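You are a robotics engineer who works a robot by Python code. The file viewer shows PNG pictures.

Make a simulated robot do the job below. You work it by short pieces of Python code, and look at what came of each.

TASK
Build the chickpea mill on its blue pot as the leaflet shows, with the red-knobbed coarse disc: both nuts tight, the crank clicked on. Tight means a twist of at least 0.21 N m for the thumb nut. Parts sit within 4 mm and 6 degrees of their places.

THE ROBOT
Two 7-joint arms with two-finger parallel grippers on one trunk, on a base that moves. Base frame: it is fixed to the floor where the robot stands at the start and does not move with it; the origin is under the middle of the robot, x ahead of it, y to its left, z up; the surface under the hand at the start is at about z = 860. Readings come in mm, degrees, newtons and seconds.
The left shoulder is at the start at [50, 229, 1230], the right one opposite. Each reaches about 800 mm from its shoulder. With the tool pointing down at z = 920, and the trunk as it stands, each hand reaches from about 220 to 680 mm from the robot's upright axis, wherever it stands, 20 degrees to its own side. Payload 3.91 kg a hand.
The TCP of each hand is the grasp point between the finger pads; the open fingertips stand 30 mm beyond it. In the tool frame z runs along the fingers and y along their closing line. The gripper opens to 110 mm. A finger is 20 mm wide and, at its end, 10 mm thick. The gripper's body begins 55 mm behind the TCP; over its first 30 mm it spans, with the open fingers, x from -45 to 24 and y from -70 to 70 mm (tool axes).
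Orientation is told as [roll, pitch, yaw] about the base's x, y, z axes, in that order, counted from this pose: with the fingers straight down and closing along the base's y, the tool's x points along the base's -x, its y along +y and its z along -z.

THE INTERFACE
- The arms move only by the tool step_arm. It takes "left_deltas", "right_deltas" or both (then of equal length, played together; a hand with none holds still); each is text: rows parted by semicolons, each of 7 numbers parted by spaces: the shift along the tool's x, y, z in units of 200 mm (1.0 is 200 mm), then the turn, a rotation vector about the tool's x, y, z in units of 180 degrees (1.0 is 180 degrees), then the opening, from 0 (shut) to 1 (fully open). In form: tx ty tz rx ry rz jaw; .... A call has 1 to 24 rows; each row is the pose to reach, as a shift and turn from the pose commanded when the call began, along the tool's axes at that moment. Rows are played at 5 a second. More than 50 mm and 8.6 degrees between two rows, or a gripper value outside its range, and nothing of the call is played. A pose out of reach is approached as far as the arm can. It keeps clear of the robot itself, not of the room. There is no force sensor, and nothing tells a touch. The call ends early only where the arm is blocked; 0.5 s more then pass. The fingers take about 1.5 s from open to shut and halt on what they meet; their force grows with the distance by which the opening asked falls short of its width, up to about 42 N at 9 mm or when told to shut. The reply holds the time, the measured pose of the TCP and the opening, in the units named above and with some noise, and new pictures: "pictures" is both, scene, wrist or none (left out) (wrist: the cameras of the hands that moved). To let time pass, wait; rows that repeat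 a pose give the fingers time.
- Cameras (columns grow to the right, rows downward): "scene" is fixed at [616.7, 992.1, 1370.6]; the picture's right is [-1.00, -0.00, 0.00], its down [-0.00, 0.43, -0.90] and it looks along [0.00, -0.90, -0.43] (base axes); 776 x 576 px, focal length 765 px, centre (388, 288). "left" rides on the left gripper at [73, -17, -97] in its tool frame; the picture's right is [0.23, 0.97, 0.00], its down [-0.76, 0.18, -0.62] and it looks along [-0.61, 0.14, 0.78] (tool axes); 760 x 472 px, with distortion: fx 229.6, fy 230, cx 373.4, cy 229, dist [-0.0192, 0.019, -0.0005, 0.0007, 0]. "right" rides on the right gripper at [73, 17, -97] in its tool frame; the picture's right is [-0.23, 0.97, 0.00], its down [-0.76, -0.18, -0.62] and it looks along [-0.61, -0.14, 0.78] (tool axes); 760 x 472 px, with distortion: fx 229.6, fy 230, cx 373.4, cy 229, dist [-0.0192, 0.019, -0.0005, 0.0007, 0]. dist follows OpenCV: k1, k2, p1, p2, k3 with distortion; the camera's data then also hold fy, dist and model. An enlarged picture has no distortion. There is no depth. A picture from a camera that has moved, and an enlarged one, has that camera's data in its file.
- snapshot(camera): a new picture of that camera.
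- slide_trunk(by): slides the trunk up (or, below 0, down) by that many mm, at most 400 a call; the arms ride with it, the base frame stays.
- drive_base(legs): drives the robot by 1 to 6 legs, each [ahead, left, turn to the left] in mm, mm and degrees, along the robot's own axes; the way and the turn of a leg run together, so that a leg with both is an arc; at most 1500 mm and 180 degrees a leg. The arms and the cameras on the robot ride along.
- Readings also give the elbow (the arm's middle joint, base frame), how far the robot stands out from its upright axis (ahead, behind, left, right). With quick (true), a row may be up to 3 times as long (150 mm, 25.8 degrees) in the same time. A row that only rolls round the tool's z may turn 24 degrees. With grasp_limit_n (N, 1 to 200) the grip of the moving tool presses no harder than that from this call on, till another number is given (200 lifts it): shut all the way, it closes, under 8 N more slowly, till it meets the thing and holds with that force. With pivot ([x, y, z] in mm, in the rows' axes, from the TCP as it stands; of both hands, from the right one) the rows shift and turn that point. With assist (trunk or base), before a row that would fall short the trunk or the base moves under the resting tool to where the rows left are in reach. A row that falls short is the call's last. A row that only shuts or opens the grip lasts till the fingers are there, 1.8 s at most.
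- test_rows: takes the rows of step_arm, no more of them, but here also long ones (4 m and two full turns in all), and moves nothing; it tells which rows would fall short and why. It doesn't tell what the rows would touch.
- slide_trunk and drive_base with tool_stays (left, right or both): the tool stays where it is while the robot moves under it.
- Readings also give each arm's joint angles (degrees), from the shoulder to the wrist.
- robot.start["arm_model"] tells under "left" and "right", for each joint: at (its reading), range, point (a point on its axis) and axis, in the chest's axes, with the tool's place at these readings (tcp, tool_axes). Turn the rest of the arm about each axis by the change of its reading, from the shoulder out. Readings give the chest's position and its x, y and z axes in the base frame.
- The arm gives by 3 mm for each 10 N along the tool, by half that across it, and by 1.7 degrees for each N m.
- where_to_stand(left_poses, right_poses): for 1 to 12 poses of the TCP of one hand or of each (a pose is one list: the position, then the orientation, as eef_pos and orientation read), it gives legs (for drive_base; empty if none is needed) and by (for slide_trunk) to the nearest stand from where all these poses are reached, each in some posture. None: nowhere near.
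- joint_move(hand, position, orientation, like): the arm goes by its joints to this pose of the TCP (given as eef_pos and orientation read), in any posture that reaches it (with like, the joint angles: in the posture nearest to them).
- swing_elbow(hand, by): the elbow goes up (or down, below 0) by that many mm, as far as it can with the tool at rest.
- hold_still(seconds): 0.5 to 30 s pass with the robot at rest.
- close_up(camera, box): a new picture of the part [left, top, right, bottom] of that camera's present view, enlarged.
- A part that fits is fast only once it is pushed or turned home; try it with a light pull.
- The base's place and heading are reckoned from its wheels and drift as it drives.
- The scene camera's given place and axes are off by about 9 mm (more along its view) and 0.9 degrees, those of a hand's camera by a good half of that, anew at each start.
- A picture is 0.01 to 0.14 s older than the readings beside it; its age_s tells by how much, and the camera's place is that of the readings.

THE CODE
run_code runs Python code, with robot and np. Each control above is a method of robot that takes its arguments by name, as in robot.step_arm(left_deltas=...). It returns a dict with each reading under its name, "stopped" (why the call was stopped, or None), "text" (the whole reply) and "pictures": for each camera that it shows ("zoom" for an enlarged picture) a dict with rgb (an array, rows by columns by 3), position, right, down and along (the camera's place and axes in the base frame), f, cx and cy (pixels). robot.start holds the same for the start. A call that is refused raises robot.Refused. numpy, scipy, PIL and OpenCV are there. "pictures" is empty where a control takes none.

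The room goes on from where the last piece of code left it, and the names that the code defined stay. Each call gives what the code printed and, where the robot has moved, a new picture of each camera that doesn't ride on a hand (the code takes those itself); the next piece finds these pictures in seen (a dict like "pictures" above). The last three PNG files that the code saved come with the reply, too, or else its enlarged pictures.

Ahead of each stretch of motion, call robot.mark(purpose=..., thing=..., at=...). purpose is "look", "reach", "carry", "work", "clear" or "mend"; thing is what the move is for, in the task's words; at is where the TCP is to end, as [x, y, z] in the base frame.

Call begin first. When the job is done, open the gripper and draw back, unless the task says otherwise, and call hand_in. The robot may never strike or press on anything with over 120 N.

Request:
begin()

```text
The code runs in /workdir/runs/start0.
clock: 0.0
left_eef_pos: [423.3, 228.0, 1121.3]
left_orientation: [0.0, 0.0, 0.1]
left_finger_gap: 110.0
left_joint angles: [94.6, 53.6, -80.6, 110.3, -82.8, 101.2, -122.2]
left_elbow: [249.8, 467.9, 1248.9]
right_eef_pos: [379.8, -169.5, 1096.1]
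right_orientation: [0.0, 0.0, -0.1]
right_finger_gap: 110.1
right_joint angles: [76.0, 44.3, -62.4, 119.9, -90.0, 110.3, -106.9]
right_elbow: [279.3, -432.4, 1181.9]
trunk travel left (down, up): [-450.0, 53.0]
robot x, y, heading: [-1.9, 0.9, -0.0]
stands out: [470.0, 295.0, 532.0, 502.0]
chest position: [-0.0, -1.8, 1230.0]
chest axes: [[1.0, 0.0, 0.0], [0.0, 1.0, 0.0], [0.0, 0.0, 1.0]]
at 0 s; pictures: scene
```

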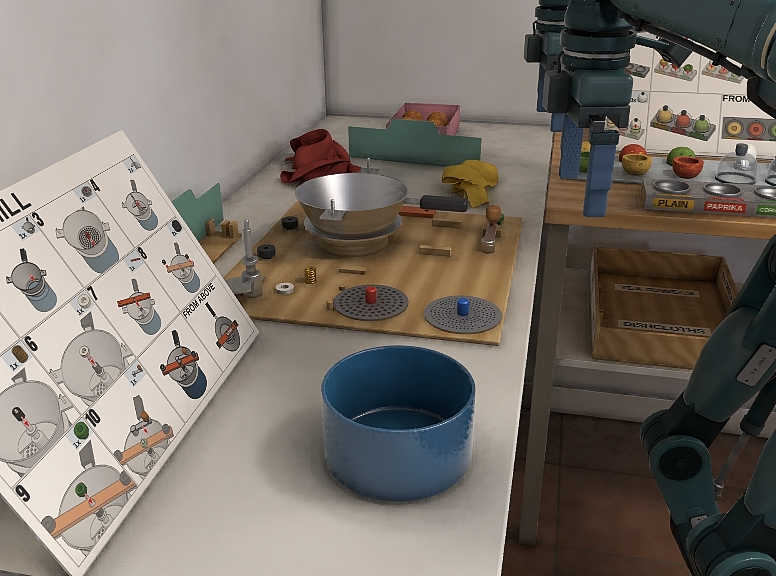

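```python
from PIL import Image
import json
print({k:(v if k!='pictures' else None) for k,v in robot.start.items()})
def sv(p,name):
    Image.fromarray(p['rgb']).save(name)
for c in ['left','right']:
    r=robot.snapshot(camera=c)
    p=r['pictures'][c]
    print(c,{k:v for k,v in p.items() if k!='rgb'})
    Image.fromarray(p['rgb']).resize((1520,944),Image.LANCZOS).save(c+'.png')
r=robot.close_up(camera='scene',box=[0,120,280,576])
print(r['pictures'].keys(), r['pictures']['zoom']['rgb'].shape)
sv(r['pictures']['zoom'],'z.png')
```

```text
{'stopped': None, 'text': 'clock: 0.0\nleft_eef_pos: [423.3, 228.0, 1121.3]\nleft_orientation: [0.0, 0.0, 0.1]\nleft_finger_gap: 110.0\nleft_joint angles: [94.6, 53.6, -80.6, 110.3, -82.8, 101.2, -122.2]\nleft_elbow: [249.8, 467.9, 1248.9]\nright_eef_pos: [379.8, -169.5, 1096.1]\nright_orientation: [0.0, 0.0, -0.1]\nright_finger_gap: 110.1\nright_joint angles: [76.0, 44.3, -62.4, 119.9, -90.0, 110.3, -106.9]\nright_elbow: [279.3, -432.4, 1181.9]\ntrunk travel left (down, up): [-450.0, 53.0]\nrobot x, y, heading: [-1.9, 0.9, -0.0]\nstands out: [470.0, 295.0, 532.0, 502.0]\nchest position: [-0.0, -1.8, 1230.0]\nchest axes: [[1.0, 0.0, 0.0], [0.0, 1.0, 0.0], [0.0, 0.0, 1.0]]', 'clock': 0.0, 'left_eef_pos': [423.3, 228.0, 1121.3], 'left_orientation': [0.0, 0.0, 0.1], 'left_finger_gap': 110.0, 'left_joint angles': [94.6, 53.6, -80.6, 110.3, -82.8, 101.2, -122.2], 'left_elbow': [249.8, 467.9, 1248.9], 'right_eef_pos': [379.8, -169.5, 1096.1], 'right_orientation': [0.0, 0.0, -0.1], 'right_finger_gap': 110.1, 'right_joint angles': [76.0, 44.3, -62.4, 119.9, -90.0, 110.3, -106.9], 'right_elbow': [279.3, -432.4, 1181.9], 'trunk travel left (down, up)': [-450.0, 53.0], 'robot x, y, heading': [-1.9, 0.9, -0.0], 'stands out': [470.0, 295.0, 532.0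, 502.0], 'chest position': [-0.0, -1.8, 1230.0], 'chest axes': [[1.0, 0.0, 0.0], [0.0, 1.0, 0.0], [0.0, 0.0, 1.0]], 'pictures': None, 'arm_model': {'left': {'at': [94.6, 53.58, -80.65, 110.34, -82.79, 101.23, -122.2], 'range': [[-66.0, 170.0], [-23.0, 147.0], [-147.0, 147.0], [2.0, 144.0], [-164.0, 164.0], [-115.0, 115.0], [-172.0, 172.0]], 'point': [[50.0, 164.6, 0.0], [50.0, 229.0, 0.0], [105.0, 303.8, 4.4], [249.0, 466.7, 19.3], [315.8, 398.2, 40.4], [422.8, 229.1, 80.2], [422.8, 229.1, 25.2]], 'axis': [[0.0, -1.0, 0.0], [-0.0801, 0.0, 0.9968], [-0.5918, -0.8047, -0.0476], [0.2094, -0.0965, -0.9731], [-0.5242, 0.829, -0.195], [0.8452, 0.5345, -0.0001], [-0.0001, 0.0002, 1.0]], 'slides': [False, False, False, False, False, False, False], 'tcp': [422.8, 229.0, -109.8], 'tool_axes': [[-1.0, -0.0019, -0.0001], [-0.0019, 1.0, -0.0002], [0.0001, -0.0002, -1.0]]}, 'right': {'at': [76.01, 44.33, -62.37, 119.85, -90.0, 110.28, -106.88], 'range': [[-66.0, 170.0], [-23.0, 147.0], [-147.0, 147.0], [2.0, 144.0], [-164.0, 164.0], [-115.0, 115.0], [-172.0, 172.0]], 'point': [[50.0, -164.6, 0.0], [50.0, -229.0, 0.0], [114.6, -294.0, -16.1], [279.4, -432.9, -47.6], [324.8, -352.6, -14.3], [380.4, -169.5, 56.4], [380.4, -169.5, 1.4]], 'axis': [[0.0, -1.0, 0.0], [-0.2417, 0.0, -0.9704], [0.6942, -0.6987, -0.1729], [-0.1003, -0.3318, 0.938], [0.2726, 0.8975, 0.3466], [-0.9569, 0.2905, 0.0005], [-0.0005, 0.0002, -1.0]], 'slides': [False, False, False, False, False, False, False], 'tcp': [380.3, -169.5, -133.6], 'tool_axes': [[-1.0, 0.0001, 0.0005], [0.0001, 1.0, 0.0002], [-0.0005, 0.0002, -1.0]]}}}
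left {'position': array([ 350.3,  211.3, 1217. ]), 'right': array([-2.296e-01,  9.733e-01, -8.000e-04]), 'down': array([0.7605, 0.1799, 0.6239]), 'along': array([ 0.6074,  0.1426, -0.7816]), 'f': 229.6, 'cx': 373.4, 'cy': 229.0, 'fy': 230.0, 'dist': array([-0.0192,  0.019 , -0.0005,  0.0007,  0.    ]), 'model': 'radial', 'age_s': 0.039}
right {'position': array([ 307.8, -151.6, 1193.2]), 'right': array([ 2.277e-01,  9.737e-01, -7.000e-04]), 'down': array([ 0.7623, -0.1778,  0.6224]), 'along': array([ 0.6059, -0.1423, -0.7827]), 'f': 229.6, 'cx': 373.4, 'cy': 229.0, 'fy': 230.0, 'dist': array([-0.0192,  0.019 , -0.0005,  0.0007,  0.    ]), 'model': 'radial', 'age_s': 0.04}
dict_keys(['zoom']) (576, 776, 3)
at 0 s; pictures: left.png, right.png, z.png
```

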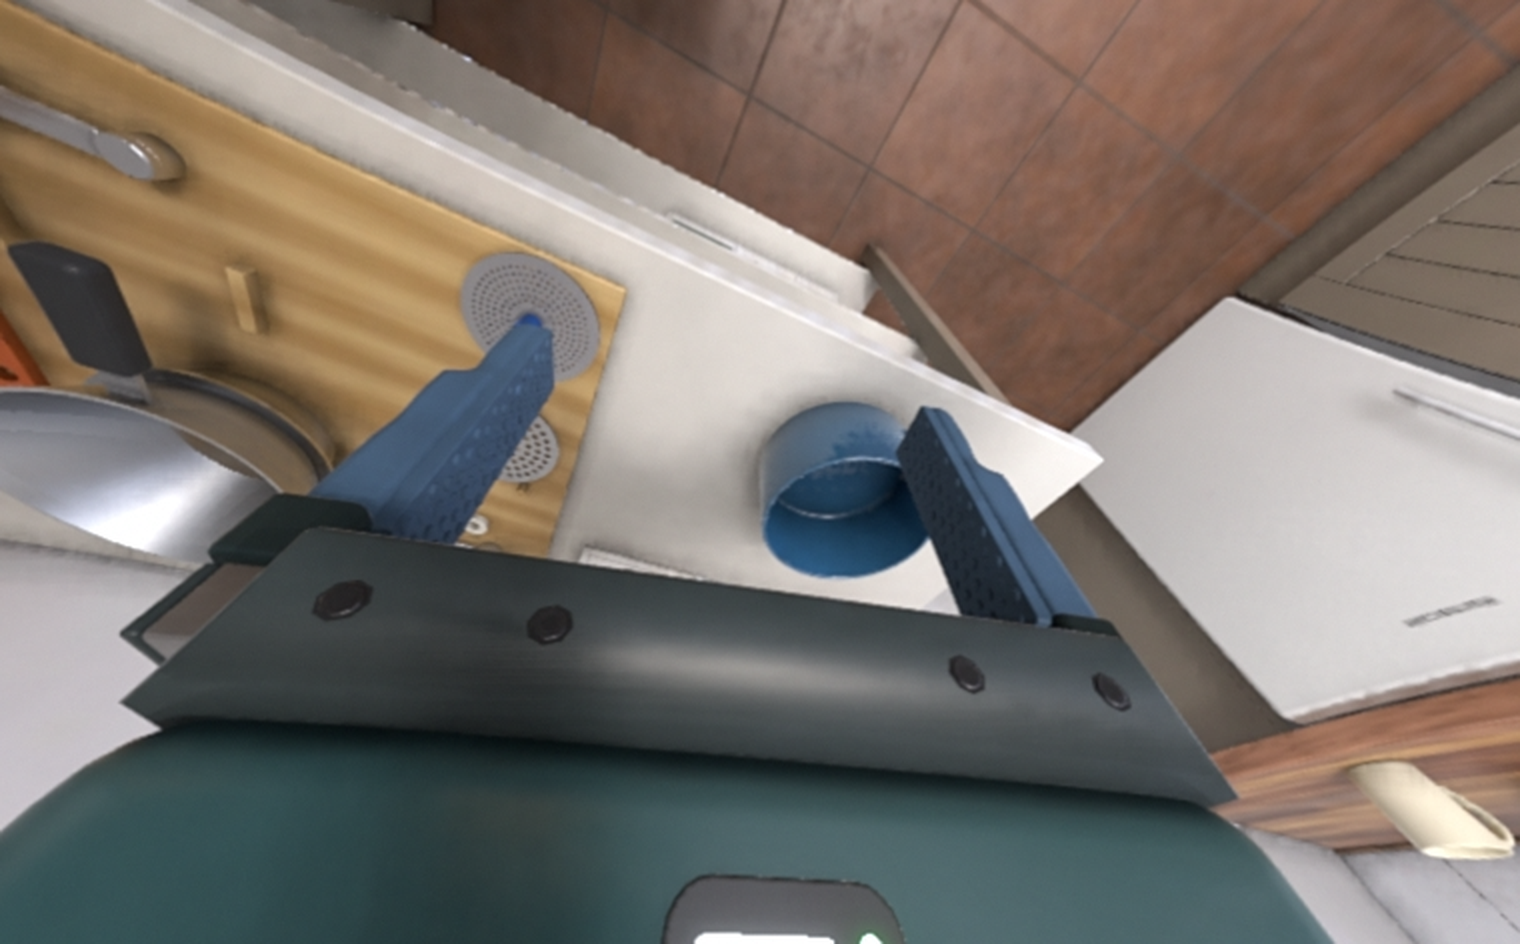

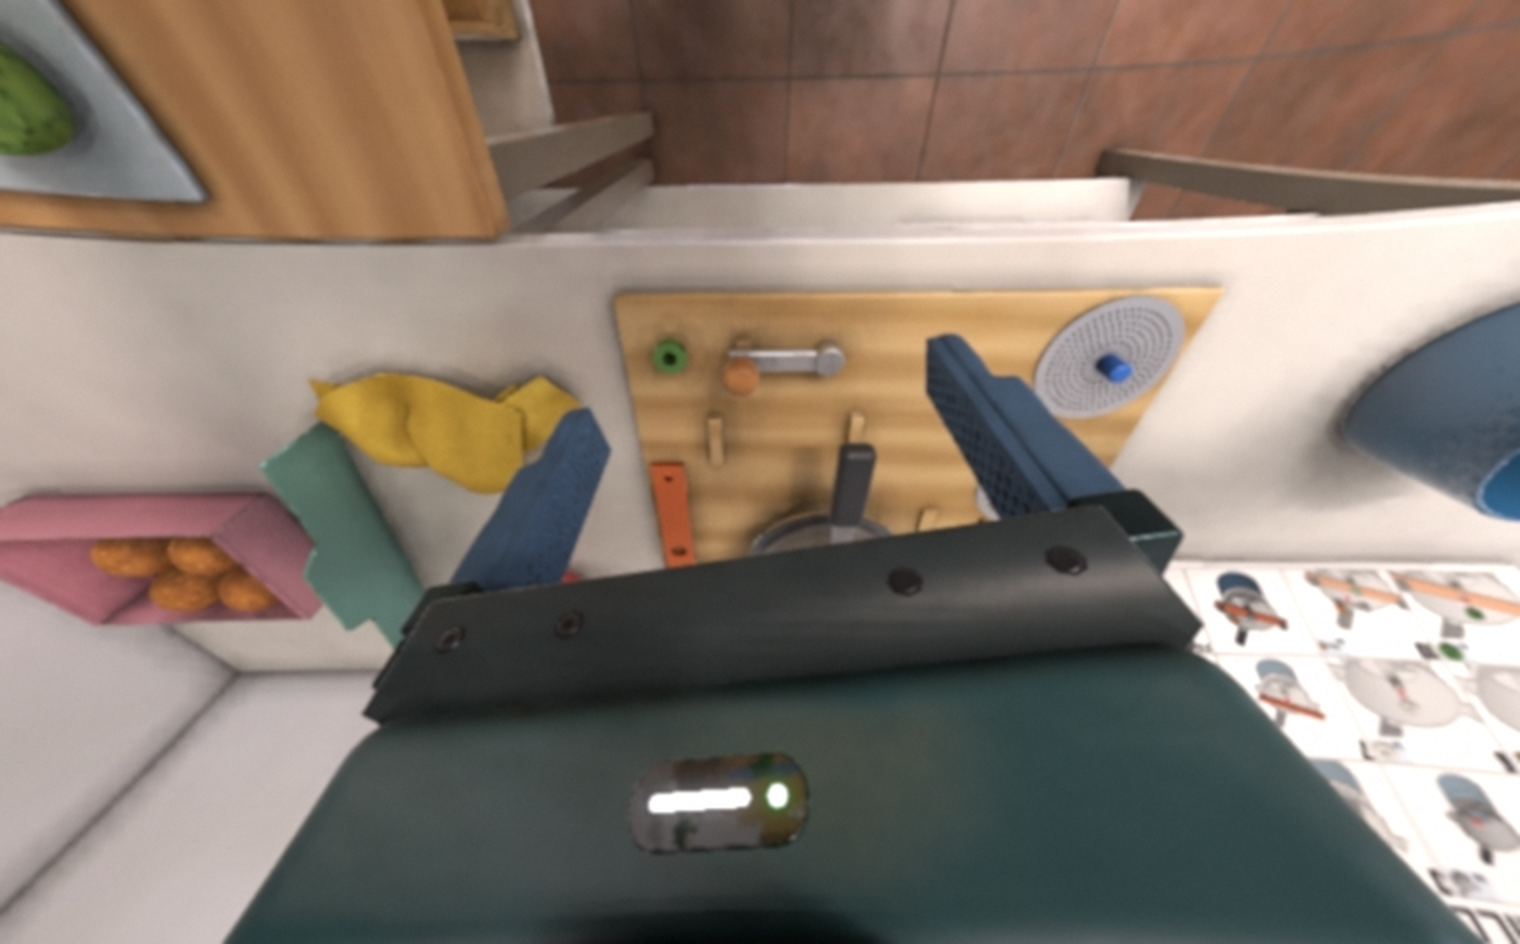

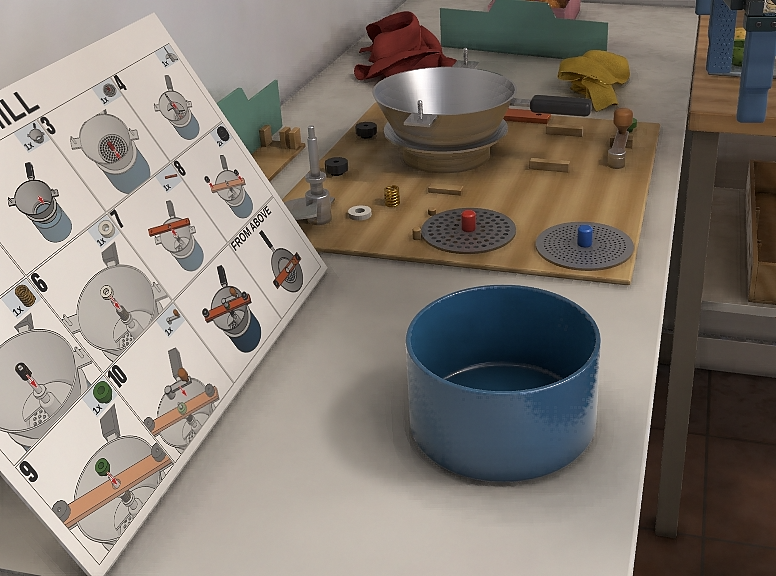

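```python
def zoom(cam,box,name=None):
    r=robot.close_up(camera=cam,box=box)
    p=r['pictures']['zoom']
    if name: sv(p,name)
    return p
p=zoom('scene',[0,140,200,288],'a.png')
print({k:v for k,v in p.items() if k!='rgb'})
zoom('scene',[0,250,200,398],'b.png')
zoom('scene',[0,380,200,528],'c.png')
```

```text
{'position': array([ 616.7,  992.1, 1370.6]), 'right': array([-1.e+00, -8.e-04,  0.e+00]), 'down': array([-4.000e-04,  4.316e-01, -9.021e-01]), 'along': array([ 7.000e-04, -9.021e-01, -4.316e-01]), 'f': 2967.5, 'cx': 1505.4, 'cy': 575.1, 'age_s': 0.035}
at 0 s; pictures: a.png, b.png, c.png
```

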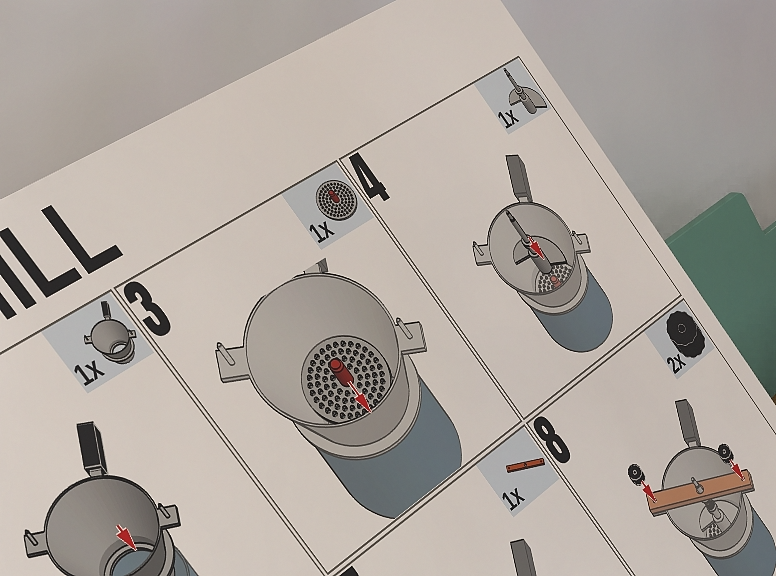

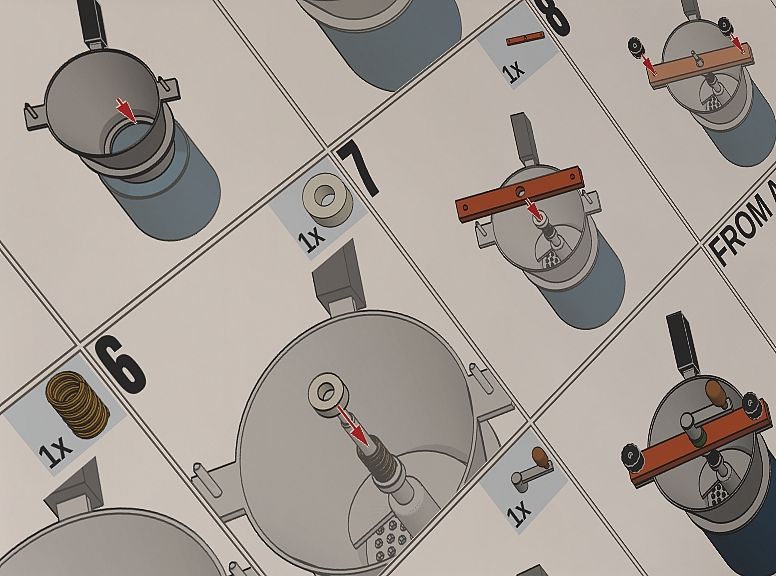

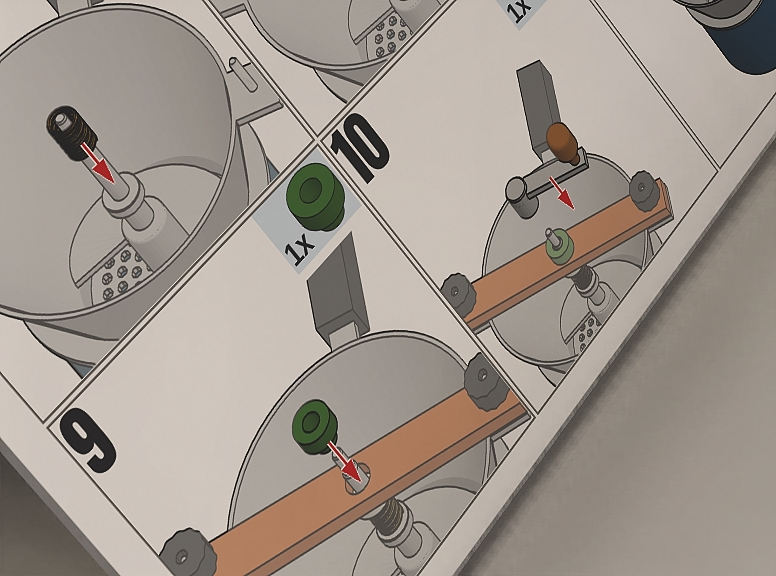

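```python
zoom('scene',[140,290,270,386],'a.png')
zoom('scene',[220,210,350,306],'b.png')
zoom('scene',[400,170,530,266],'c.png')
```

```text
at 0 s; pictures: a.png, b.png, c.png
```

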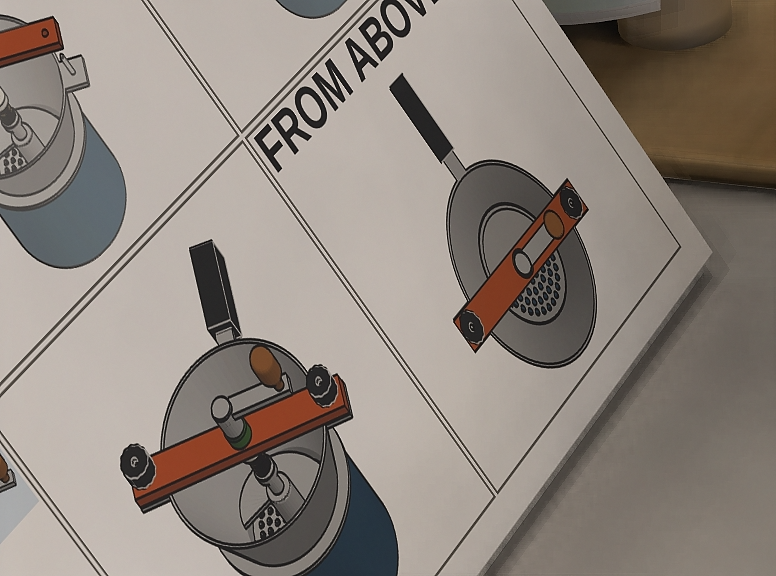

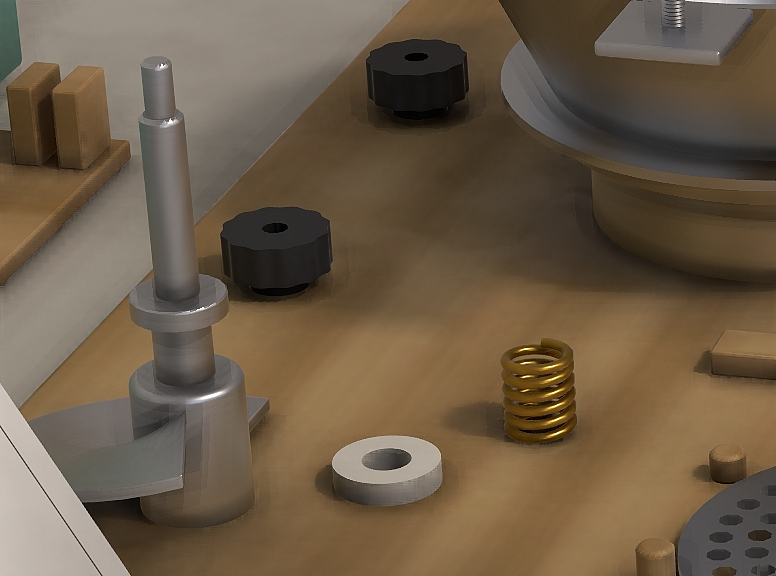

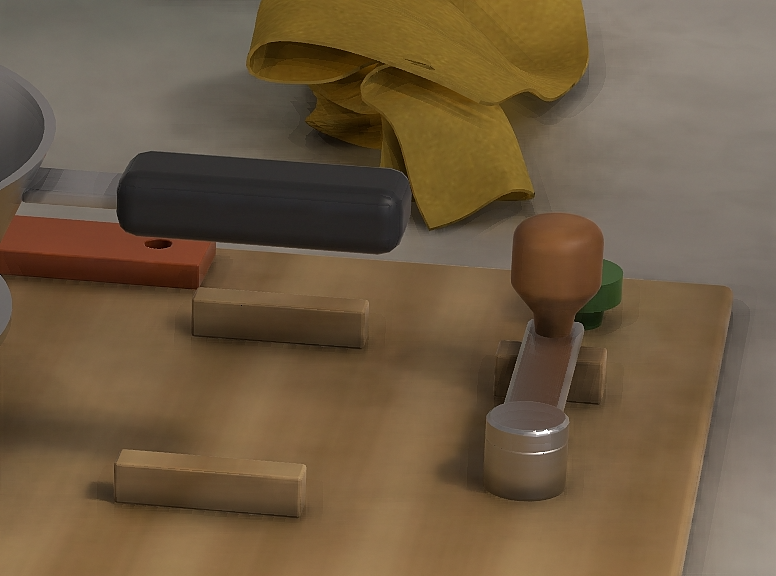

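```python
zoom('scene',[280,150,430,261],'a.png')
zoom('scene',[315,240,515,388],'b.png')
zoom('scene',[290,335,520,506],'c.png')
```

```text
at 0 s; pictures: a.png, b.png, c.png
```

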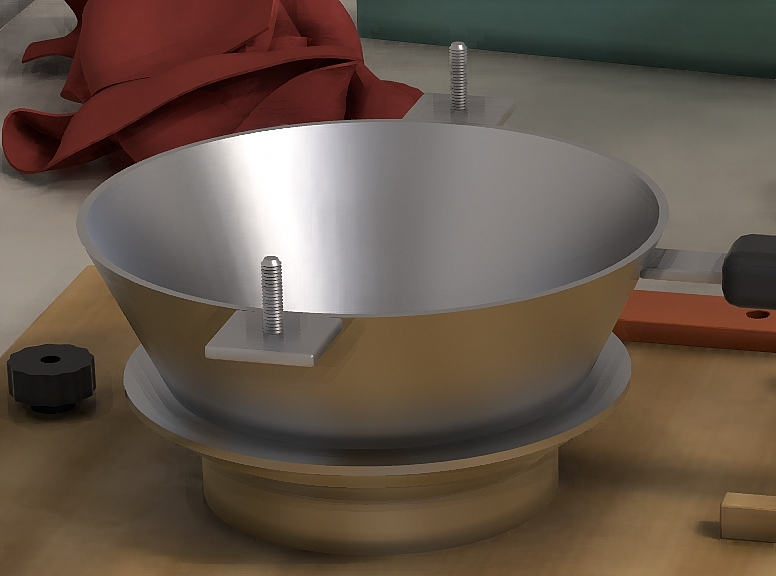

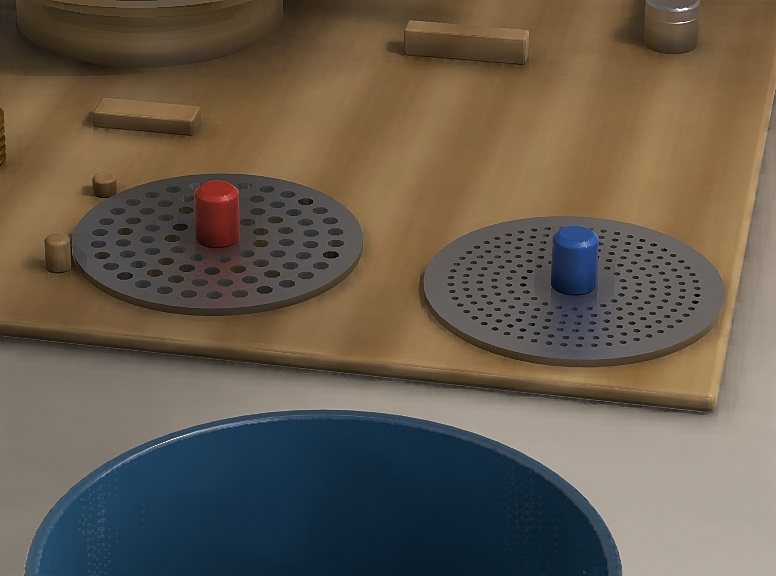

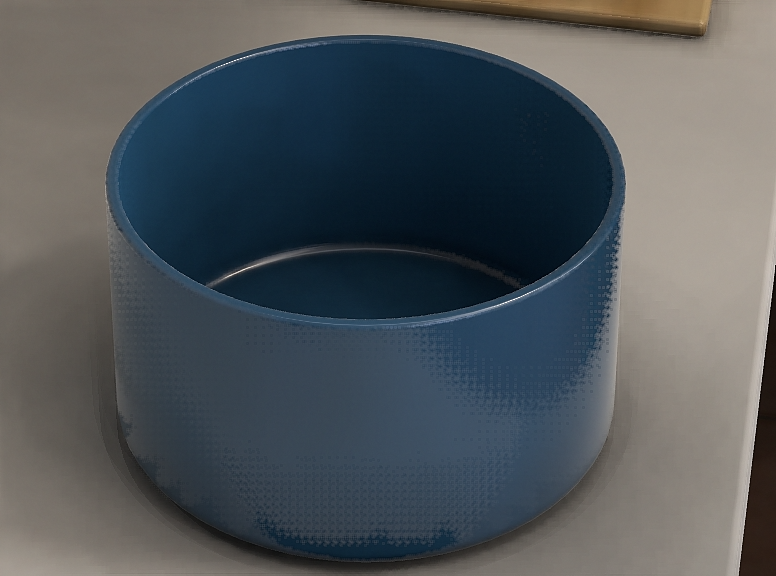

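```python
import cv2
from scipy.spatial.transform import Rotation as Rot
from scipy.optimize import least_squares
Z={}
Z['r1']=zoom('right',[290,125,480,295],'a.png')
Z['r2']=zoom('right',[570,270,760,472],'b.png')
Z['r3']=zoom('right',[470,120,650,250],'c.png')
for k in Z: print({kk:v for kk,v in Z[k].items() if kk!='rgb'}, Z[k]['rgb'].shape)
```

```text
{'position': array([ 307.8, -151.6, 1193.2]), 'right': array([ 2.277e-01,  9.737e-01, -7.000e-04]), 'down': array([ 0.7623, -0.1778,  0.6224]), 'along': array([ 0.6059, -0.1423, -0.7827]), 'f': 636.7, 'cx': 347.8, 'cy': 289.1, 'age_s': 0.04} (473, 760, 3)
{'position': array([ 307.8, -151.6, 1193.2]), 'right': array([ 2.277e-01,  9.737e-01, -7.000e-04]), 'down': array([ 0.7623, -0.1778,  0.6224]), 'along': array([ 0.6059, -0.1423, -0.7827]), 'f': 546.8, 'cx': -277.2, 'cy': -91.6, 'age_s': 0.04} (473, 760, 3)
{'position': array([ 307.8, -151.6, 1193.2]), 'right': array([ 2.277e-01,  9.737e-01, -7.000e-04]), 'down': array([ 0.7623, -0.1778,  0.6224]), 'along': array([ 0.6059, -0.1423, -0.7827]), 'f': 832.8, 'cx': -290.7, 'cy': 395.9, 'age_s': 0.04} (473, 760, 3)
at 0 s; pictures: a.png, b.png, c.png
```

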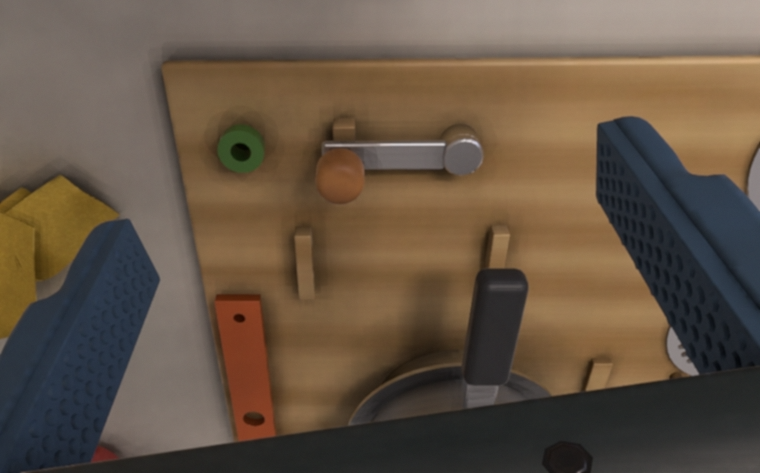

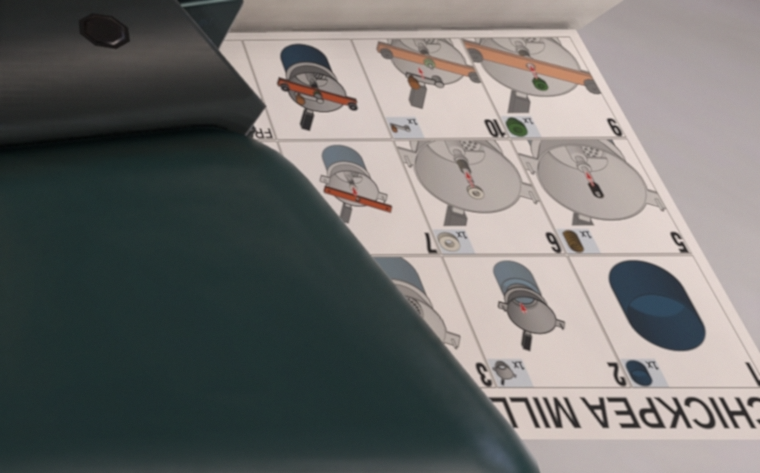

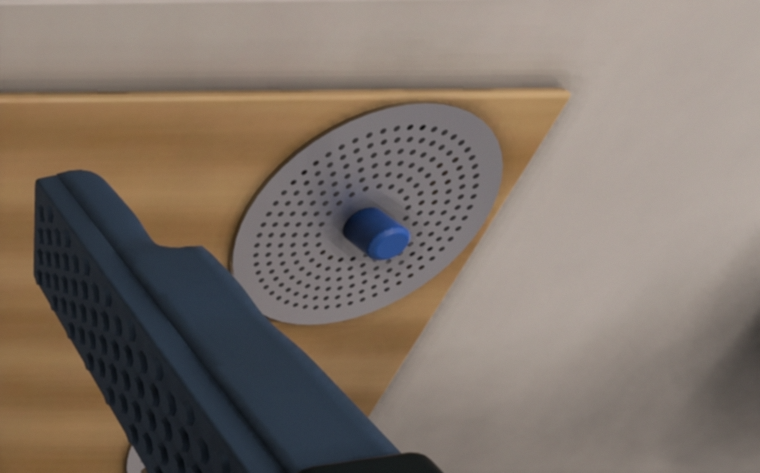

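```python
np.set_printoptions(precision=1,suppress=True,linewidth=150)
def ray(p,u,v):
    f=p['f']; fy=p.get('fy',f)
    if p.get('dist') is not None:
        K=np.array([[f,0,p['cx']],[0,fy,p['cy']],[0,0,1]])
        x,y=cv2.undistortPointsIter(np.array([[[u,v]]],float),K,np.array(p['dist'],float),None,None,(3,100,1e-9))[0,0]
    else:
        x=(u-p['cx'])/f; y=(v-p['cy'])/fy
    d=np.array(p['right'])*x+np.array(p['down'])*y+np.array(p['along'])
    return np.array(p['position'],float),d/np.linalg.norm(d)
def onz(p,u,v,z):
    o,d=ray(p,u,v); return o+d*(z-o[2])/d[2]
def proj(p,X):
    X=np.atleast_2d(np.array(X,float))-np.array(p['position'])
    c=np.stack([X@p['right'],X@p['down'],X@p['along']],1)
    x=c[:,0]/c[:,2]; y=c[:,1]/c[:,2]
    if p.get('dist') is not None:
        k1,k2,p1,p2,k3=p['dist']; r2=x*x+y*y; g=1+k1*r2+k2*r2**2+k3*r2**3
        x,y=x*g+2*p1*x*y+p2*(r2+2*x*x), y*g+p1*(r2+2*y*y)+2*p2*x*y
    return np.stack([p['cx']+p['f']*x,p['cy']+p.get('fy',p['f'])*y],1)
def tri(obs):
    A=np.zeros((3,3));b=np.zeros(3);L=[]
    for p,u,v in obs:
        o,d=ray(p,u,v);M=np.eye(3)-np.outer(d,d);A+=M;b+=M@o;L.append((o,M))
    X=np.linalg.solve(A,b)
    return X,np.array([np.linalg.norm(M@(X-o)) for o,M in L])
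Z['s_parts']=zoom('scene',[220,210,350,306])
Z['s_crank']=zoom('scene',[400,170,530,266])
Z['s_bowl']=zoom('scene',[280,150,430,261])
Z['s_disc']=zoom('scene',[315,240,515,388])
Z['s_pot']=zoom('scene',[290,335,520,506])
Z['l1']=zoom('left',[200,100,360,220],'a.png')
Z['l2']=zoom('left',[350,180,500,300],'b.png')
Z['l3']=zoom('left',[0,20,200,280],'c.png')
print('blue knob top',tri([(Z['s_disc'],575,235),(Z['r3'],388,243)]))
print('board corner near-left',tri([(Z['s_disc'],716,398),(Z['r3'],570,93)]))
print('board corner near-right',tri([(Z['s_crank'],730,287),(Z['r1'],163,65)]))
print('crank hub top',tri([(Z['s_crank'],527,416),(Z['r1'],463,157)]))
print('bar hole',tri([(Z['s_crank'],158,243),(Z['r1'],239,318)]))
```

```text
blue knob top (array([515.1,  65.4, 908.4]), array([0.5, 0.5]))
board corner near-left (array([477. , 133.4, 883.6]), array([3.5, 3.5]))
board corner near-right (array([ 385.1, -254.6,  908.8]), array([0.2, 0.2]))
crank hub top (array([ 457.6, -130.7,  917.5]), array([1.8, 1.8]))
bar hole (array([ 544.6, -275.6,  908.6]), array([8., 8.]))
at 0 s; pictures: a.png, b.png, c.png
```

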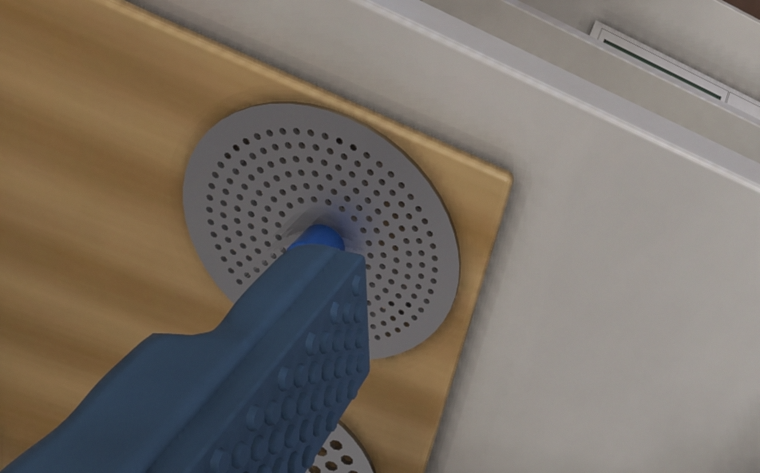

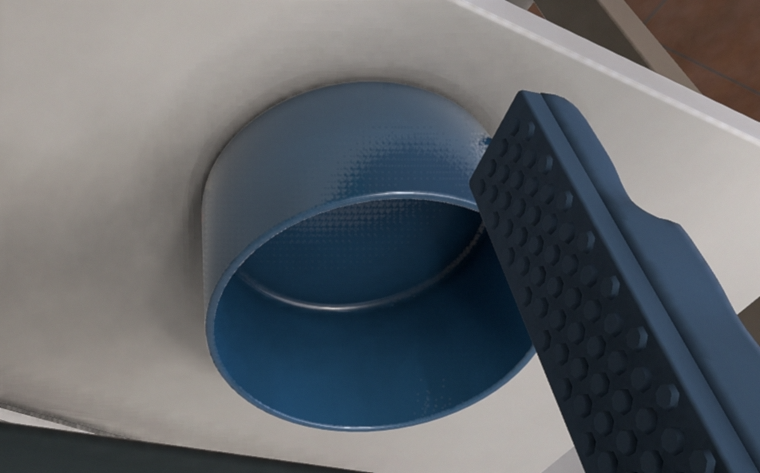

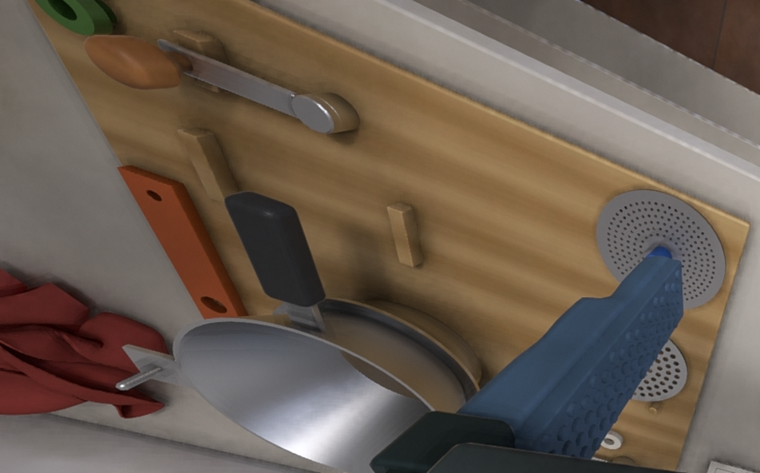

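```python
Z['r4']=zoom('right',[295,135,425,216],'a.png')
Z['l4']=zoom('left',[0,30,127,109],'b.png')
Z['l5']=zoom('left',[0,100,160,200],'c.png')
```

```text
at 0 s; pictures: a.png, b.png, c.png
```

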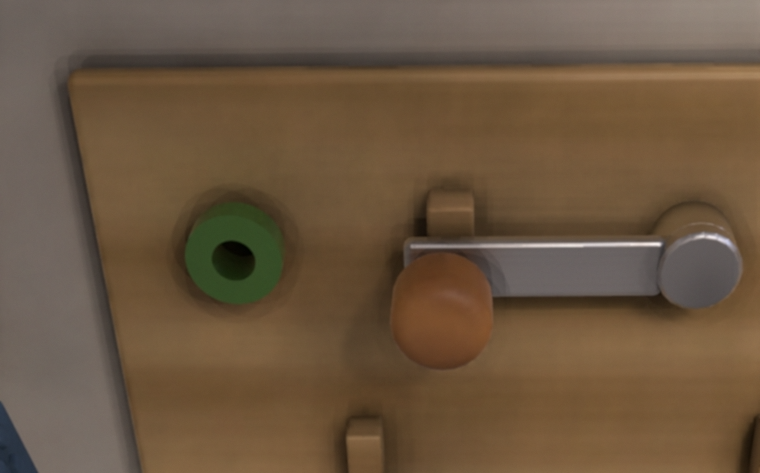

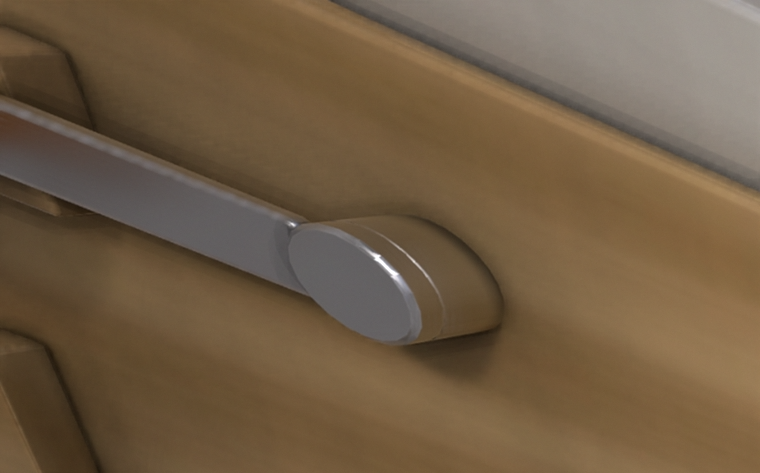

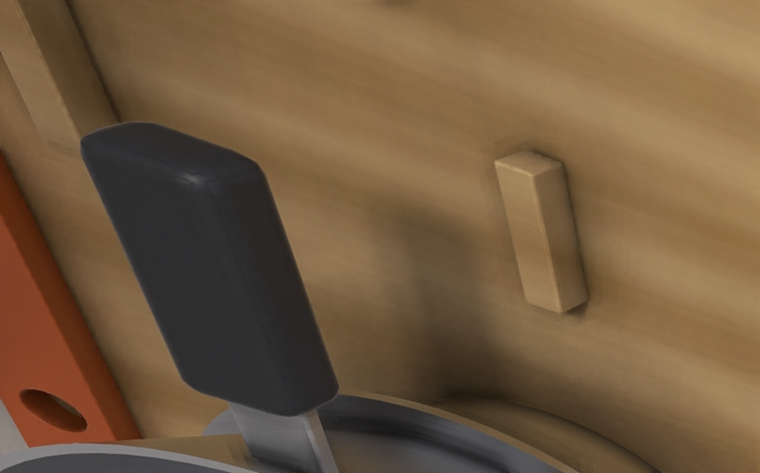

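```python
Z['s_shaft']=zoom('scene',[215,212,295,271],'a.png')
Z['s_base']=zoom('scene',[480,330,776,576],'b.png')
Z['s_far']=zoom('scene',[150,90,560,300],'c.png')
```

```text
at 0 s; pictures: a.png, b.png, c.png
```

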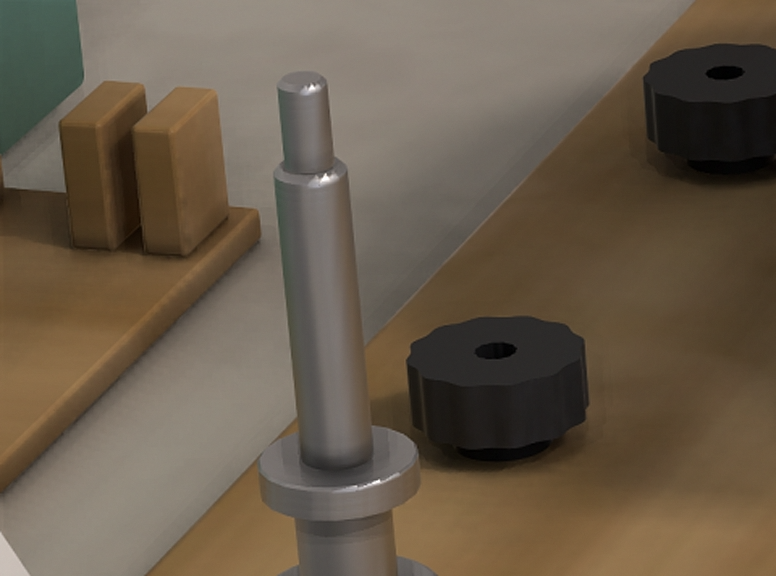

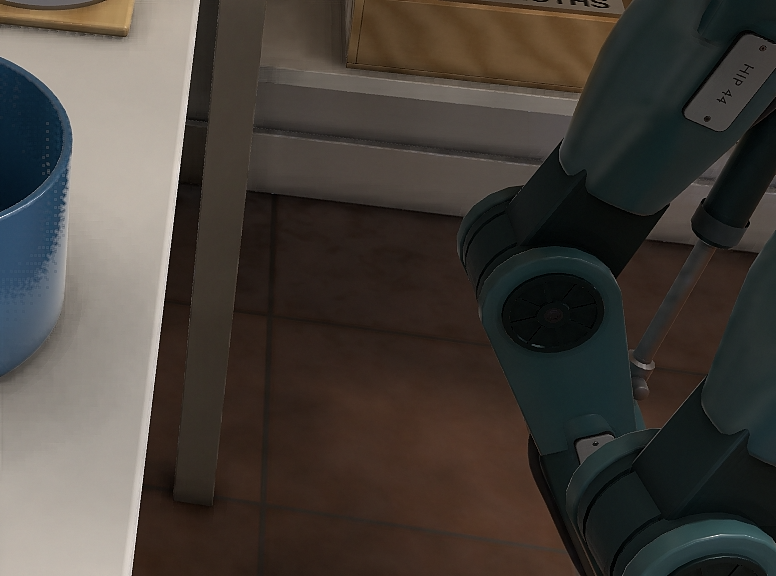

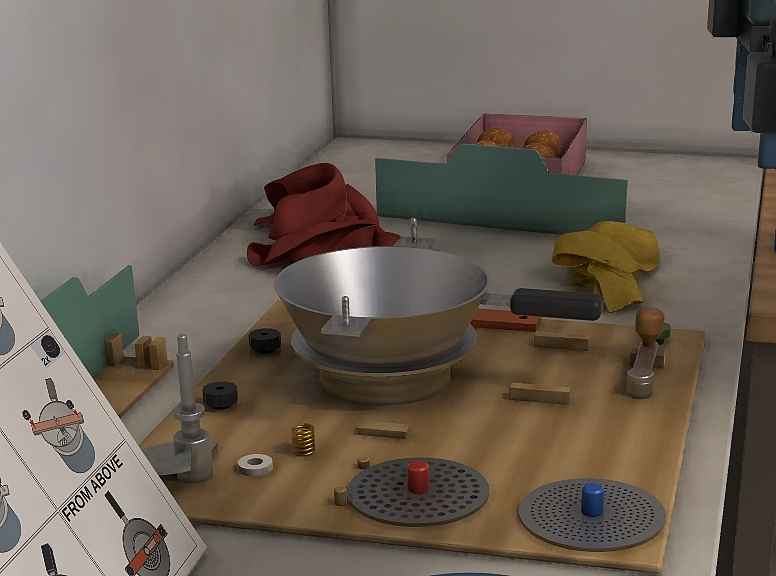

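```python
def R_of(ori):  # tool axes (columns) in base
    R0=np.diag([-1.,1,-1])
    return Rot.from_euler('xyz',ori,degrees=True).as_matrix()@R0
def ori_of(R):
    return Rot.from_matrix(R@np.diag([-1.,1,-1])).as_euler('xyz',degrees=True)
CAMOF={'s':'scene','r':'right','l':'left'}
CAL={'scene':np.zeros(6),'left':np.zeros(6),'right':np.zeros(6)}
def corr(p,c):
    # c: shift (cam axes, mm), rotvec (cam axes, deg)
    A=np.stack([p['right'],p['down'],p['along']],1).astype(float)
    U,_,Vt=np.linalg.svd(A);A=U@Vt
    A2=A@Rot.from_rotvec(np.radians(c[3:6])).as_matrix()
    q=dict(p);q['position']=np.array(p['position'])+A@c[:3];q['right'],q['down'],q['along']=A2.T
    return q
def camname(k): return CAMOF[k[0]]
def C(k): return corr(Z[k],CAL[camname(k)])
OBS={
'blueknob':[('s_disc',575,235),('r3',388,243)],
'bc_nl':[('s_disc',717,397),('r3',568,95),('l1',510,180)],
'bc_nr':[('s_crank',730,288),('r4',72,80)],
'hub':[('s_crank',527,416),('r4',699,271),('l4',353,283)],
'barh1':[('s_crank',158,243),('r1',239,318),('l3',154,194)],
'barh2':[('r1',254,419),('l5',54,411)],
'studfar':[('s_bowl',458,44),('l3',118,387)],
'A1':[('s_crank',306,462),('l5',496,161),('r1',492,234)],
'A2':[('s_crank',305,474),('l5',534,175),('r1',510,234)],
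'A3':[('s_crank',115,462),('l5',561,312)],
'A4':[('s_crank',120,450),('l5',527,300)],
'barc1':[('s_crank',215,242),('r1',216,300),('l3',119,169)],
'barc2':[('s_crank',200,264),('r1',261,300),('l3',166,182)],
'B1':[('s_crank',369,299),('r4',349,433)],
'B2':[('s_crank',364,314),('r4',383,433)],
}
def bundle(OBS,same_z=(),show=True):
    names=list(OBS);cams=['scene','left','right']
    X0=[tri([(C(k),u,v) for k,u,v in OBS[n]])[0] for n in names]
    x0=np.concatenate([CAL[c] for c in cams]+X0)
    def res(x,det=False):
        cal={c:x[6*i:6*i+6] for i,c in enumerate(cams)};X=dict(zip(names,x[18:].reshape(-1,3)));r=[];D={}
        cache={}
        for n in names:
            for k,u,v in OBS[n]:
                if k not in cache: cache[k]=corr(Z[k],cal[camname(k)])
                p=cache[k];e=(proj(p,X[n])[0]-[u,v])
                dist=np.linalg.norm(X[n]-p['position'])
                sig=np.hypot(1.5,0.3*p['f']/dist)
                r+=list(e/sig);D[(n,k)]=e
        r+=list(cal['scene']/np.array([5,5,9,.6,.6,.6]))
        for c in['left','right']: r+=list(cal[c]/np.array([3,3,4,.35,.35,.35]))
        for g in same_z:
            for a in g[1:]: r.append((X[a][2]-X[g[0]][2])/0.3)
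        return (cal,X,D) if det else np.array(r)
    s=least_squares(res,x0,loss='soft_l1')
    cal,X,D=res(s.x,True)
    if show:
        for c in cams: print(c,np.round(cal[c],2).tolist())
        for n in names: print(n,X[n],[(k,np.round(D[(n,k)],1).tolist()) for k,_,_ in OBS[n]])
    return cal,X
cal,X=bundle(OBS,same_z=[['bc_nl','bc_nr'],['barh1','barh2','barc1','barc2'],['A1','A2','A3','A4']])
```

```text
scene [-0.94, 4.11, 17.14, -0.99, -0.41, 0.28]
left [1.05, -0.02, 2.06, -0.25, 0.04, 0.3]
right [-0.99, 1.05, -9.22, -0.08, 0.12, -0.22]
blueknob [526.2  83.8 893.4] [('s_disc', [1.1, 0.5]), ('r3', [-0.1, 1.4])]
bc_nl [486.2 152.2 870.5] [('s_disc', [-1.8, -1.1]), ('r3', [-0.1, -2.1]), ('l1', [0.6, -0.0])]
bc_nr [ 393.7 -270.9  870.5] [('s_crank', [-1.3, -0.5]), ('r4', [0.1, -1.2])]
hub [ 469.3 -127.5  891.1] [('s_crank', [1.6, -0.9]), ('r4', [-1.0, 0.1]), ('l4', [0.5, 0.5])]
barh1 [ 560.1 -285.7  879.2] [('s_crank', [-0.6, 1.4]), ('r1', [0.1, -0.8]), ('l3', [-0.8, 0.1])]
barh2 [ 661.8 -308.1  879.1] [('r1', [0.6, -0.1]), ('l5', [-0.3, 0.1])]
studfar [ 659.2 -260.3  982.7] [('s_bowl', [-0.2, -0.7]), ('l3', [0.4, -0.9])]
A1 [ 528.4 -114.2  883.5] [('s_crank', [-0.5, 1.1]), ('l5', [-0.8, -0.4]), ('r1', [1.9, 0.8])]
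A2 [ 529.9 -104.5  883.7] [('s_crank', [-2.7, 3.4]), ('l5', [-0.4, -1.7]), ('r1', [0.4, -0.0])]
A3 [ 577.9 -115.4  883.5] [('s_crank', [0.5, 0.2]), ('l5', [-0.2, 0.6])]
A4 [ 576.1 -124.5  883.4] [('s_crank', [1.3, -1.2]), ('l5', [0.1, 1.3])]
barc1 [ 542.8 -294.7  879.1] [('s_crank', [-0.4, -8.3]), ('r1', [1.5, 0.0]), ('l3', [0.3, -2.4])]
barc2 [ 548.2 -269.3  879.2] [('s_crank', [0.5, 0.1]), ('r1', [-4.0, -0.3]), ('l3', [1.2, 0.9])]
B1 [ 502.3 -229.7  883.5] [('s_crank', [1.0, 0.7]), ('r4', [-0.1, 1.4])]
B2 [ 504.6 -220.3  882.8] [('s_crank', [0.4, 0.3]), ('r4', [-0.1, 0.5])]
at 0 s; pictures: none, as the robot has not moved
```

```python
CAL.update(cal)
def state():
    return robot.snapshot(camera='scene')
S=state()
def pose(S,h): return np.array(S[h+'_eef_pos'],float),R_of(S[h+'_orientation'])
def draw(p,pts=(),lines=(),name='a.png',col=(0,255,0),img=None):
    im=np.ascontiguousarray(p['rgb'].copy()) if img is None else img
    for X in pts:
        u,v=proj(p,X)[0]; cv2.circle(im,(int(round(u*16)),int(round(v*16))),2*16,col,1,cv2.LINE_AA,4)
    for L in lines:
        q=(proj(p,L)*16).round().astype(np.int32); cv2.polylines(im,[q],False,col,1,cv2.LINE_AA,4)
    if name: Image.fromarray(im).save(name)
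    return im
def fingers(S,h):
    P,R=pose(S,h);g=S[h+'_finger_gap']/2;L=[]
    for s in(-1,1):
        L.append(P+np.array([[-10,s*g,0],[-10,s*g,30],[10,s*g,30],[10,s*g,0],[10,s*g,30],[10,s*(g+10),30],[-10,s*(g+10),30],[-10,s*g,30]])@R.T)
    return L
Z['s_f']=zoom('scene',[510,110,660,221])
draw(C('s_f'),lines=fingers(S,'left')+fingers(S,'right'),name='a.png')
Z['r_f']=zoom('right',[260,140,510,295]);draw(C('r_f'),lines=fingers(S,'right'),name='b.png')
Z['l_f']=zoom('left',[240,140,490,295]);draw(C('l_f'),lines=fingers(S,'left'),name='c.png')
```

```text
Traceback (most recent call last):
  File "code10", line 21, in <module>
    draw(C('s_f'),lines=fingers(S,'left')+fingers(S,'right'),name='a.png')
                        ~~~~~~~^^^^^^^^^^
  File "code10", line 16, in fingers
    P,R=pose(S,h);g=S[h+'_finger_gap']/2;L=[]
        ~~~~^^^^^
  File "code10", line 6, in pose
    def pose(S,h): return np.array(S[h+'_eef_pos'],float),R_of(S[h+'_orientation'])
                                   ~^^^^^^^^^^^^^^
KeyError: 'left_eef_pos'
at 0 s; pictures: 032_zoom.png
```

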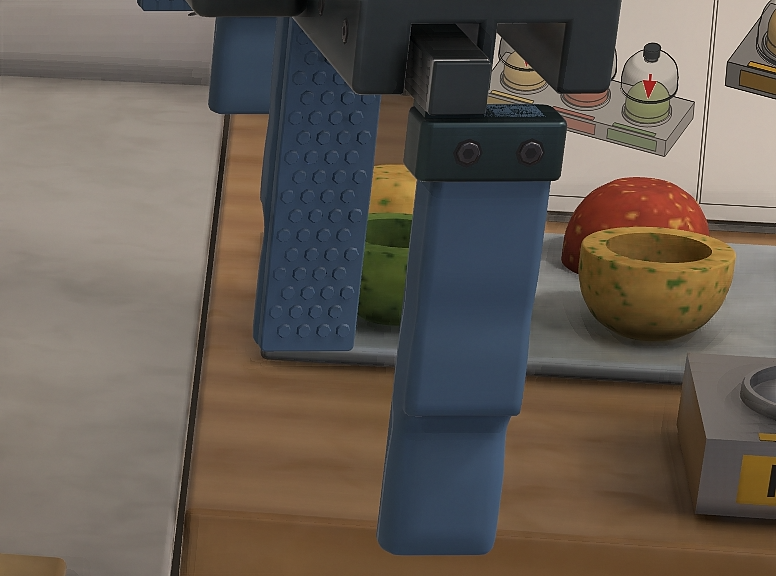

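```python
print(S.keys(), S['text'])
S=robot.start
draw(C('s_f'),lines=fingers(S,'left')+fingers(S,'right'),name='a.png')
Z['r_f']=zoom('right',[260,140,510,295]);draw(C('r_f'),lines=fingers(S,'right'),name='b.png')
Z['l_f']=zoom('left',[240,140,490,295]);draw(C('l_f'),lines=fingers(S,'left'),name='c.png')
```

```text
dict_keys(['stopped', 'text', 'taken', 'pictures']) taken
at 0 s; pictures: a.png, b.png, c.png
```

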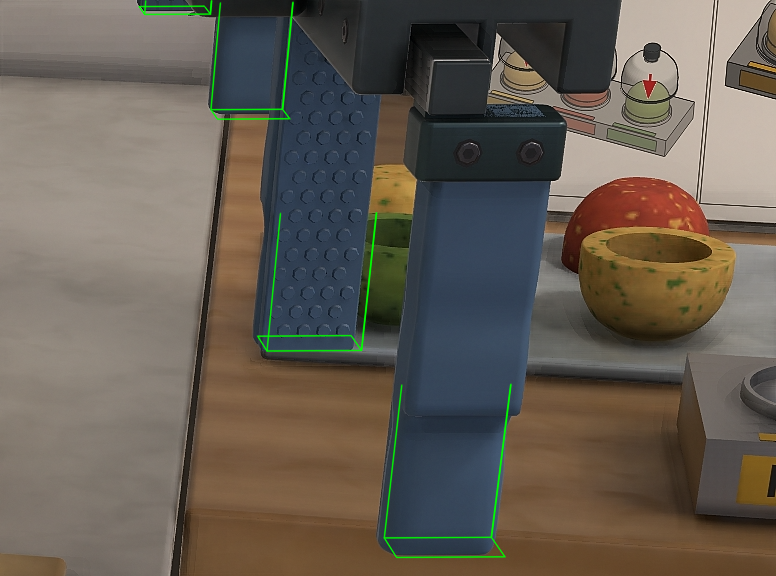

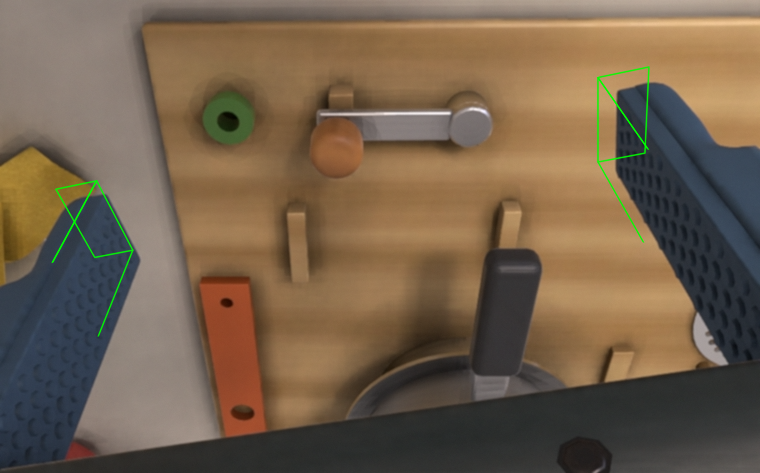

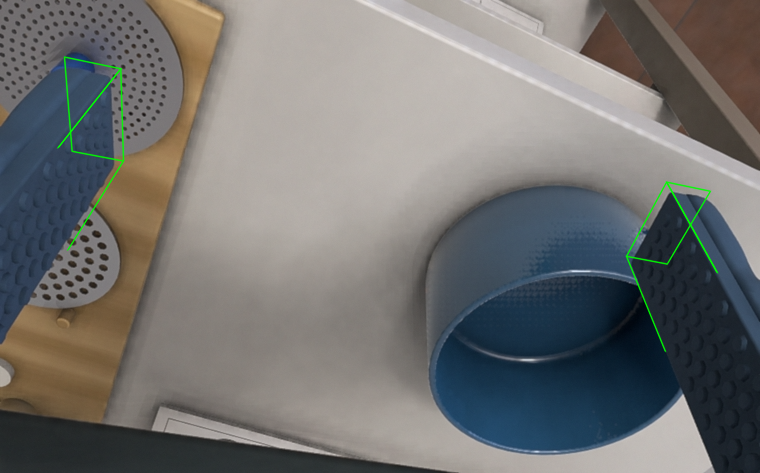

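```python
def big(ks,name,scale=1.0,cols=2):
    ims=[Z[k]['rgb'] if isinstance(k,str) else k for k in ks]
    h=max(i.shape[0] for i in ims);w=max(i.shape[1] for i in ims)
    rows=(len(ims)+cols-1)//cols
    o=np.zeros((h*rows,w*cols,3),np.uint8)
    for i,im in enumerate(ims): o[(i//cols)*h:(i//cols)*h+im.shape[0],(i%cols)*w:(i%cols)*w+im.shape[1]]=im
    Image.fromarray(o).save(name)
Z['r_f1']=zoom('right',[240,185,340,247]);Z['r_f2']=zoom('right',[430,155,530,217])
Z['l_f1']=zoom('left',[225,150,325,212]);Z['l_f2']=zoom('left',[420,190,520,252])
def gam(im,g=0.6): return (255*(im/255.)**g).astype(np.uint8)
big([gam(Z[k]['rgb']) for k in['r_f1','r_f2','l_f1','l_f2']],'a.png')
```

```text
at 0 s; pictures: a.png
```

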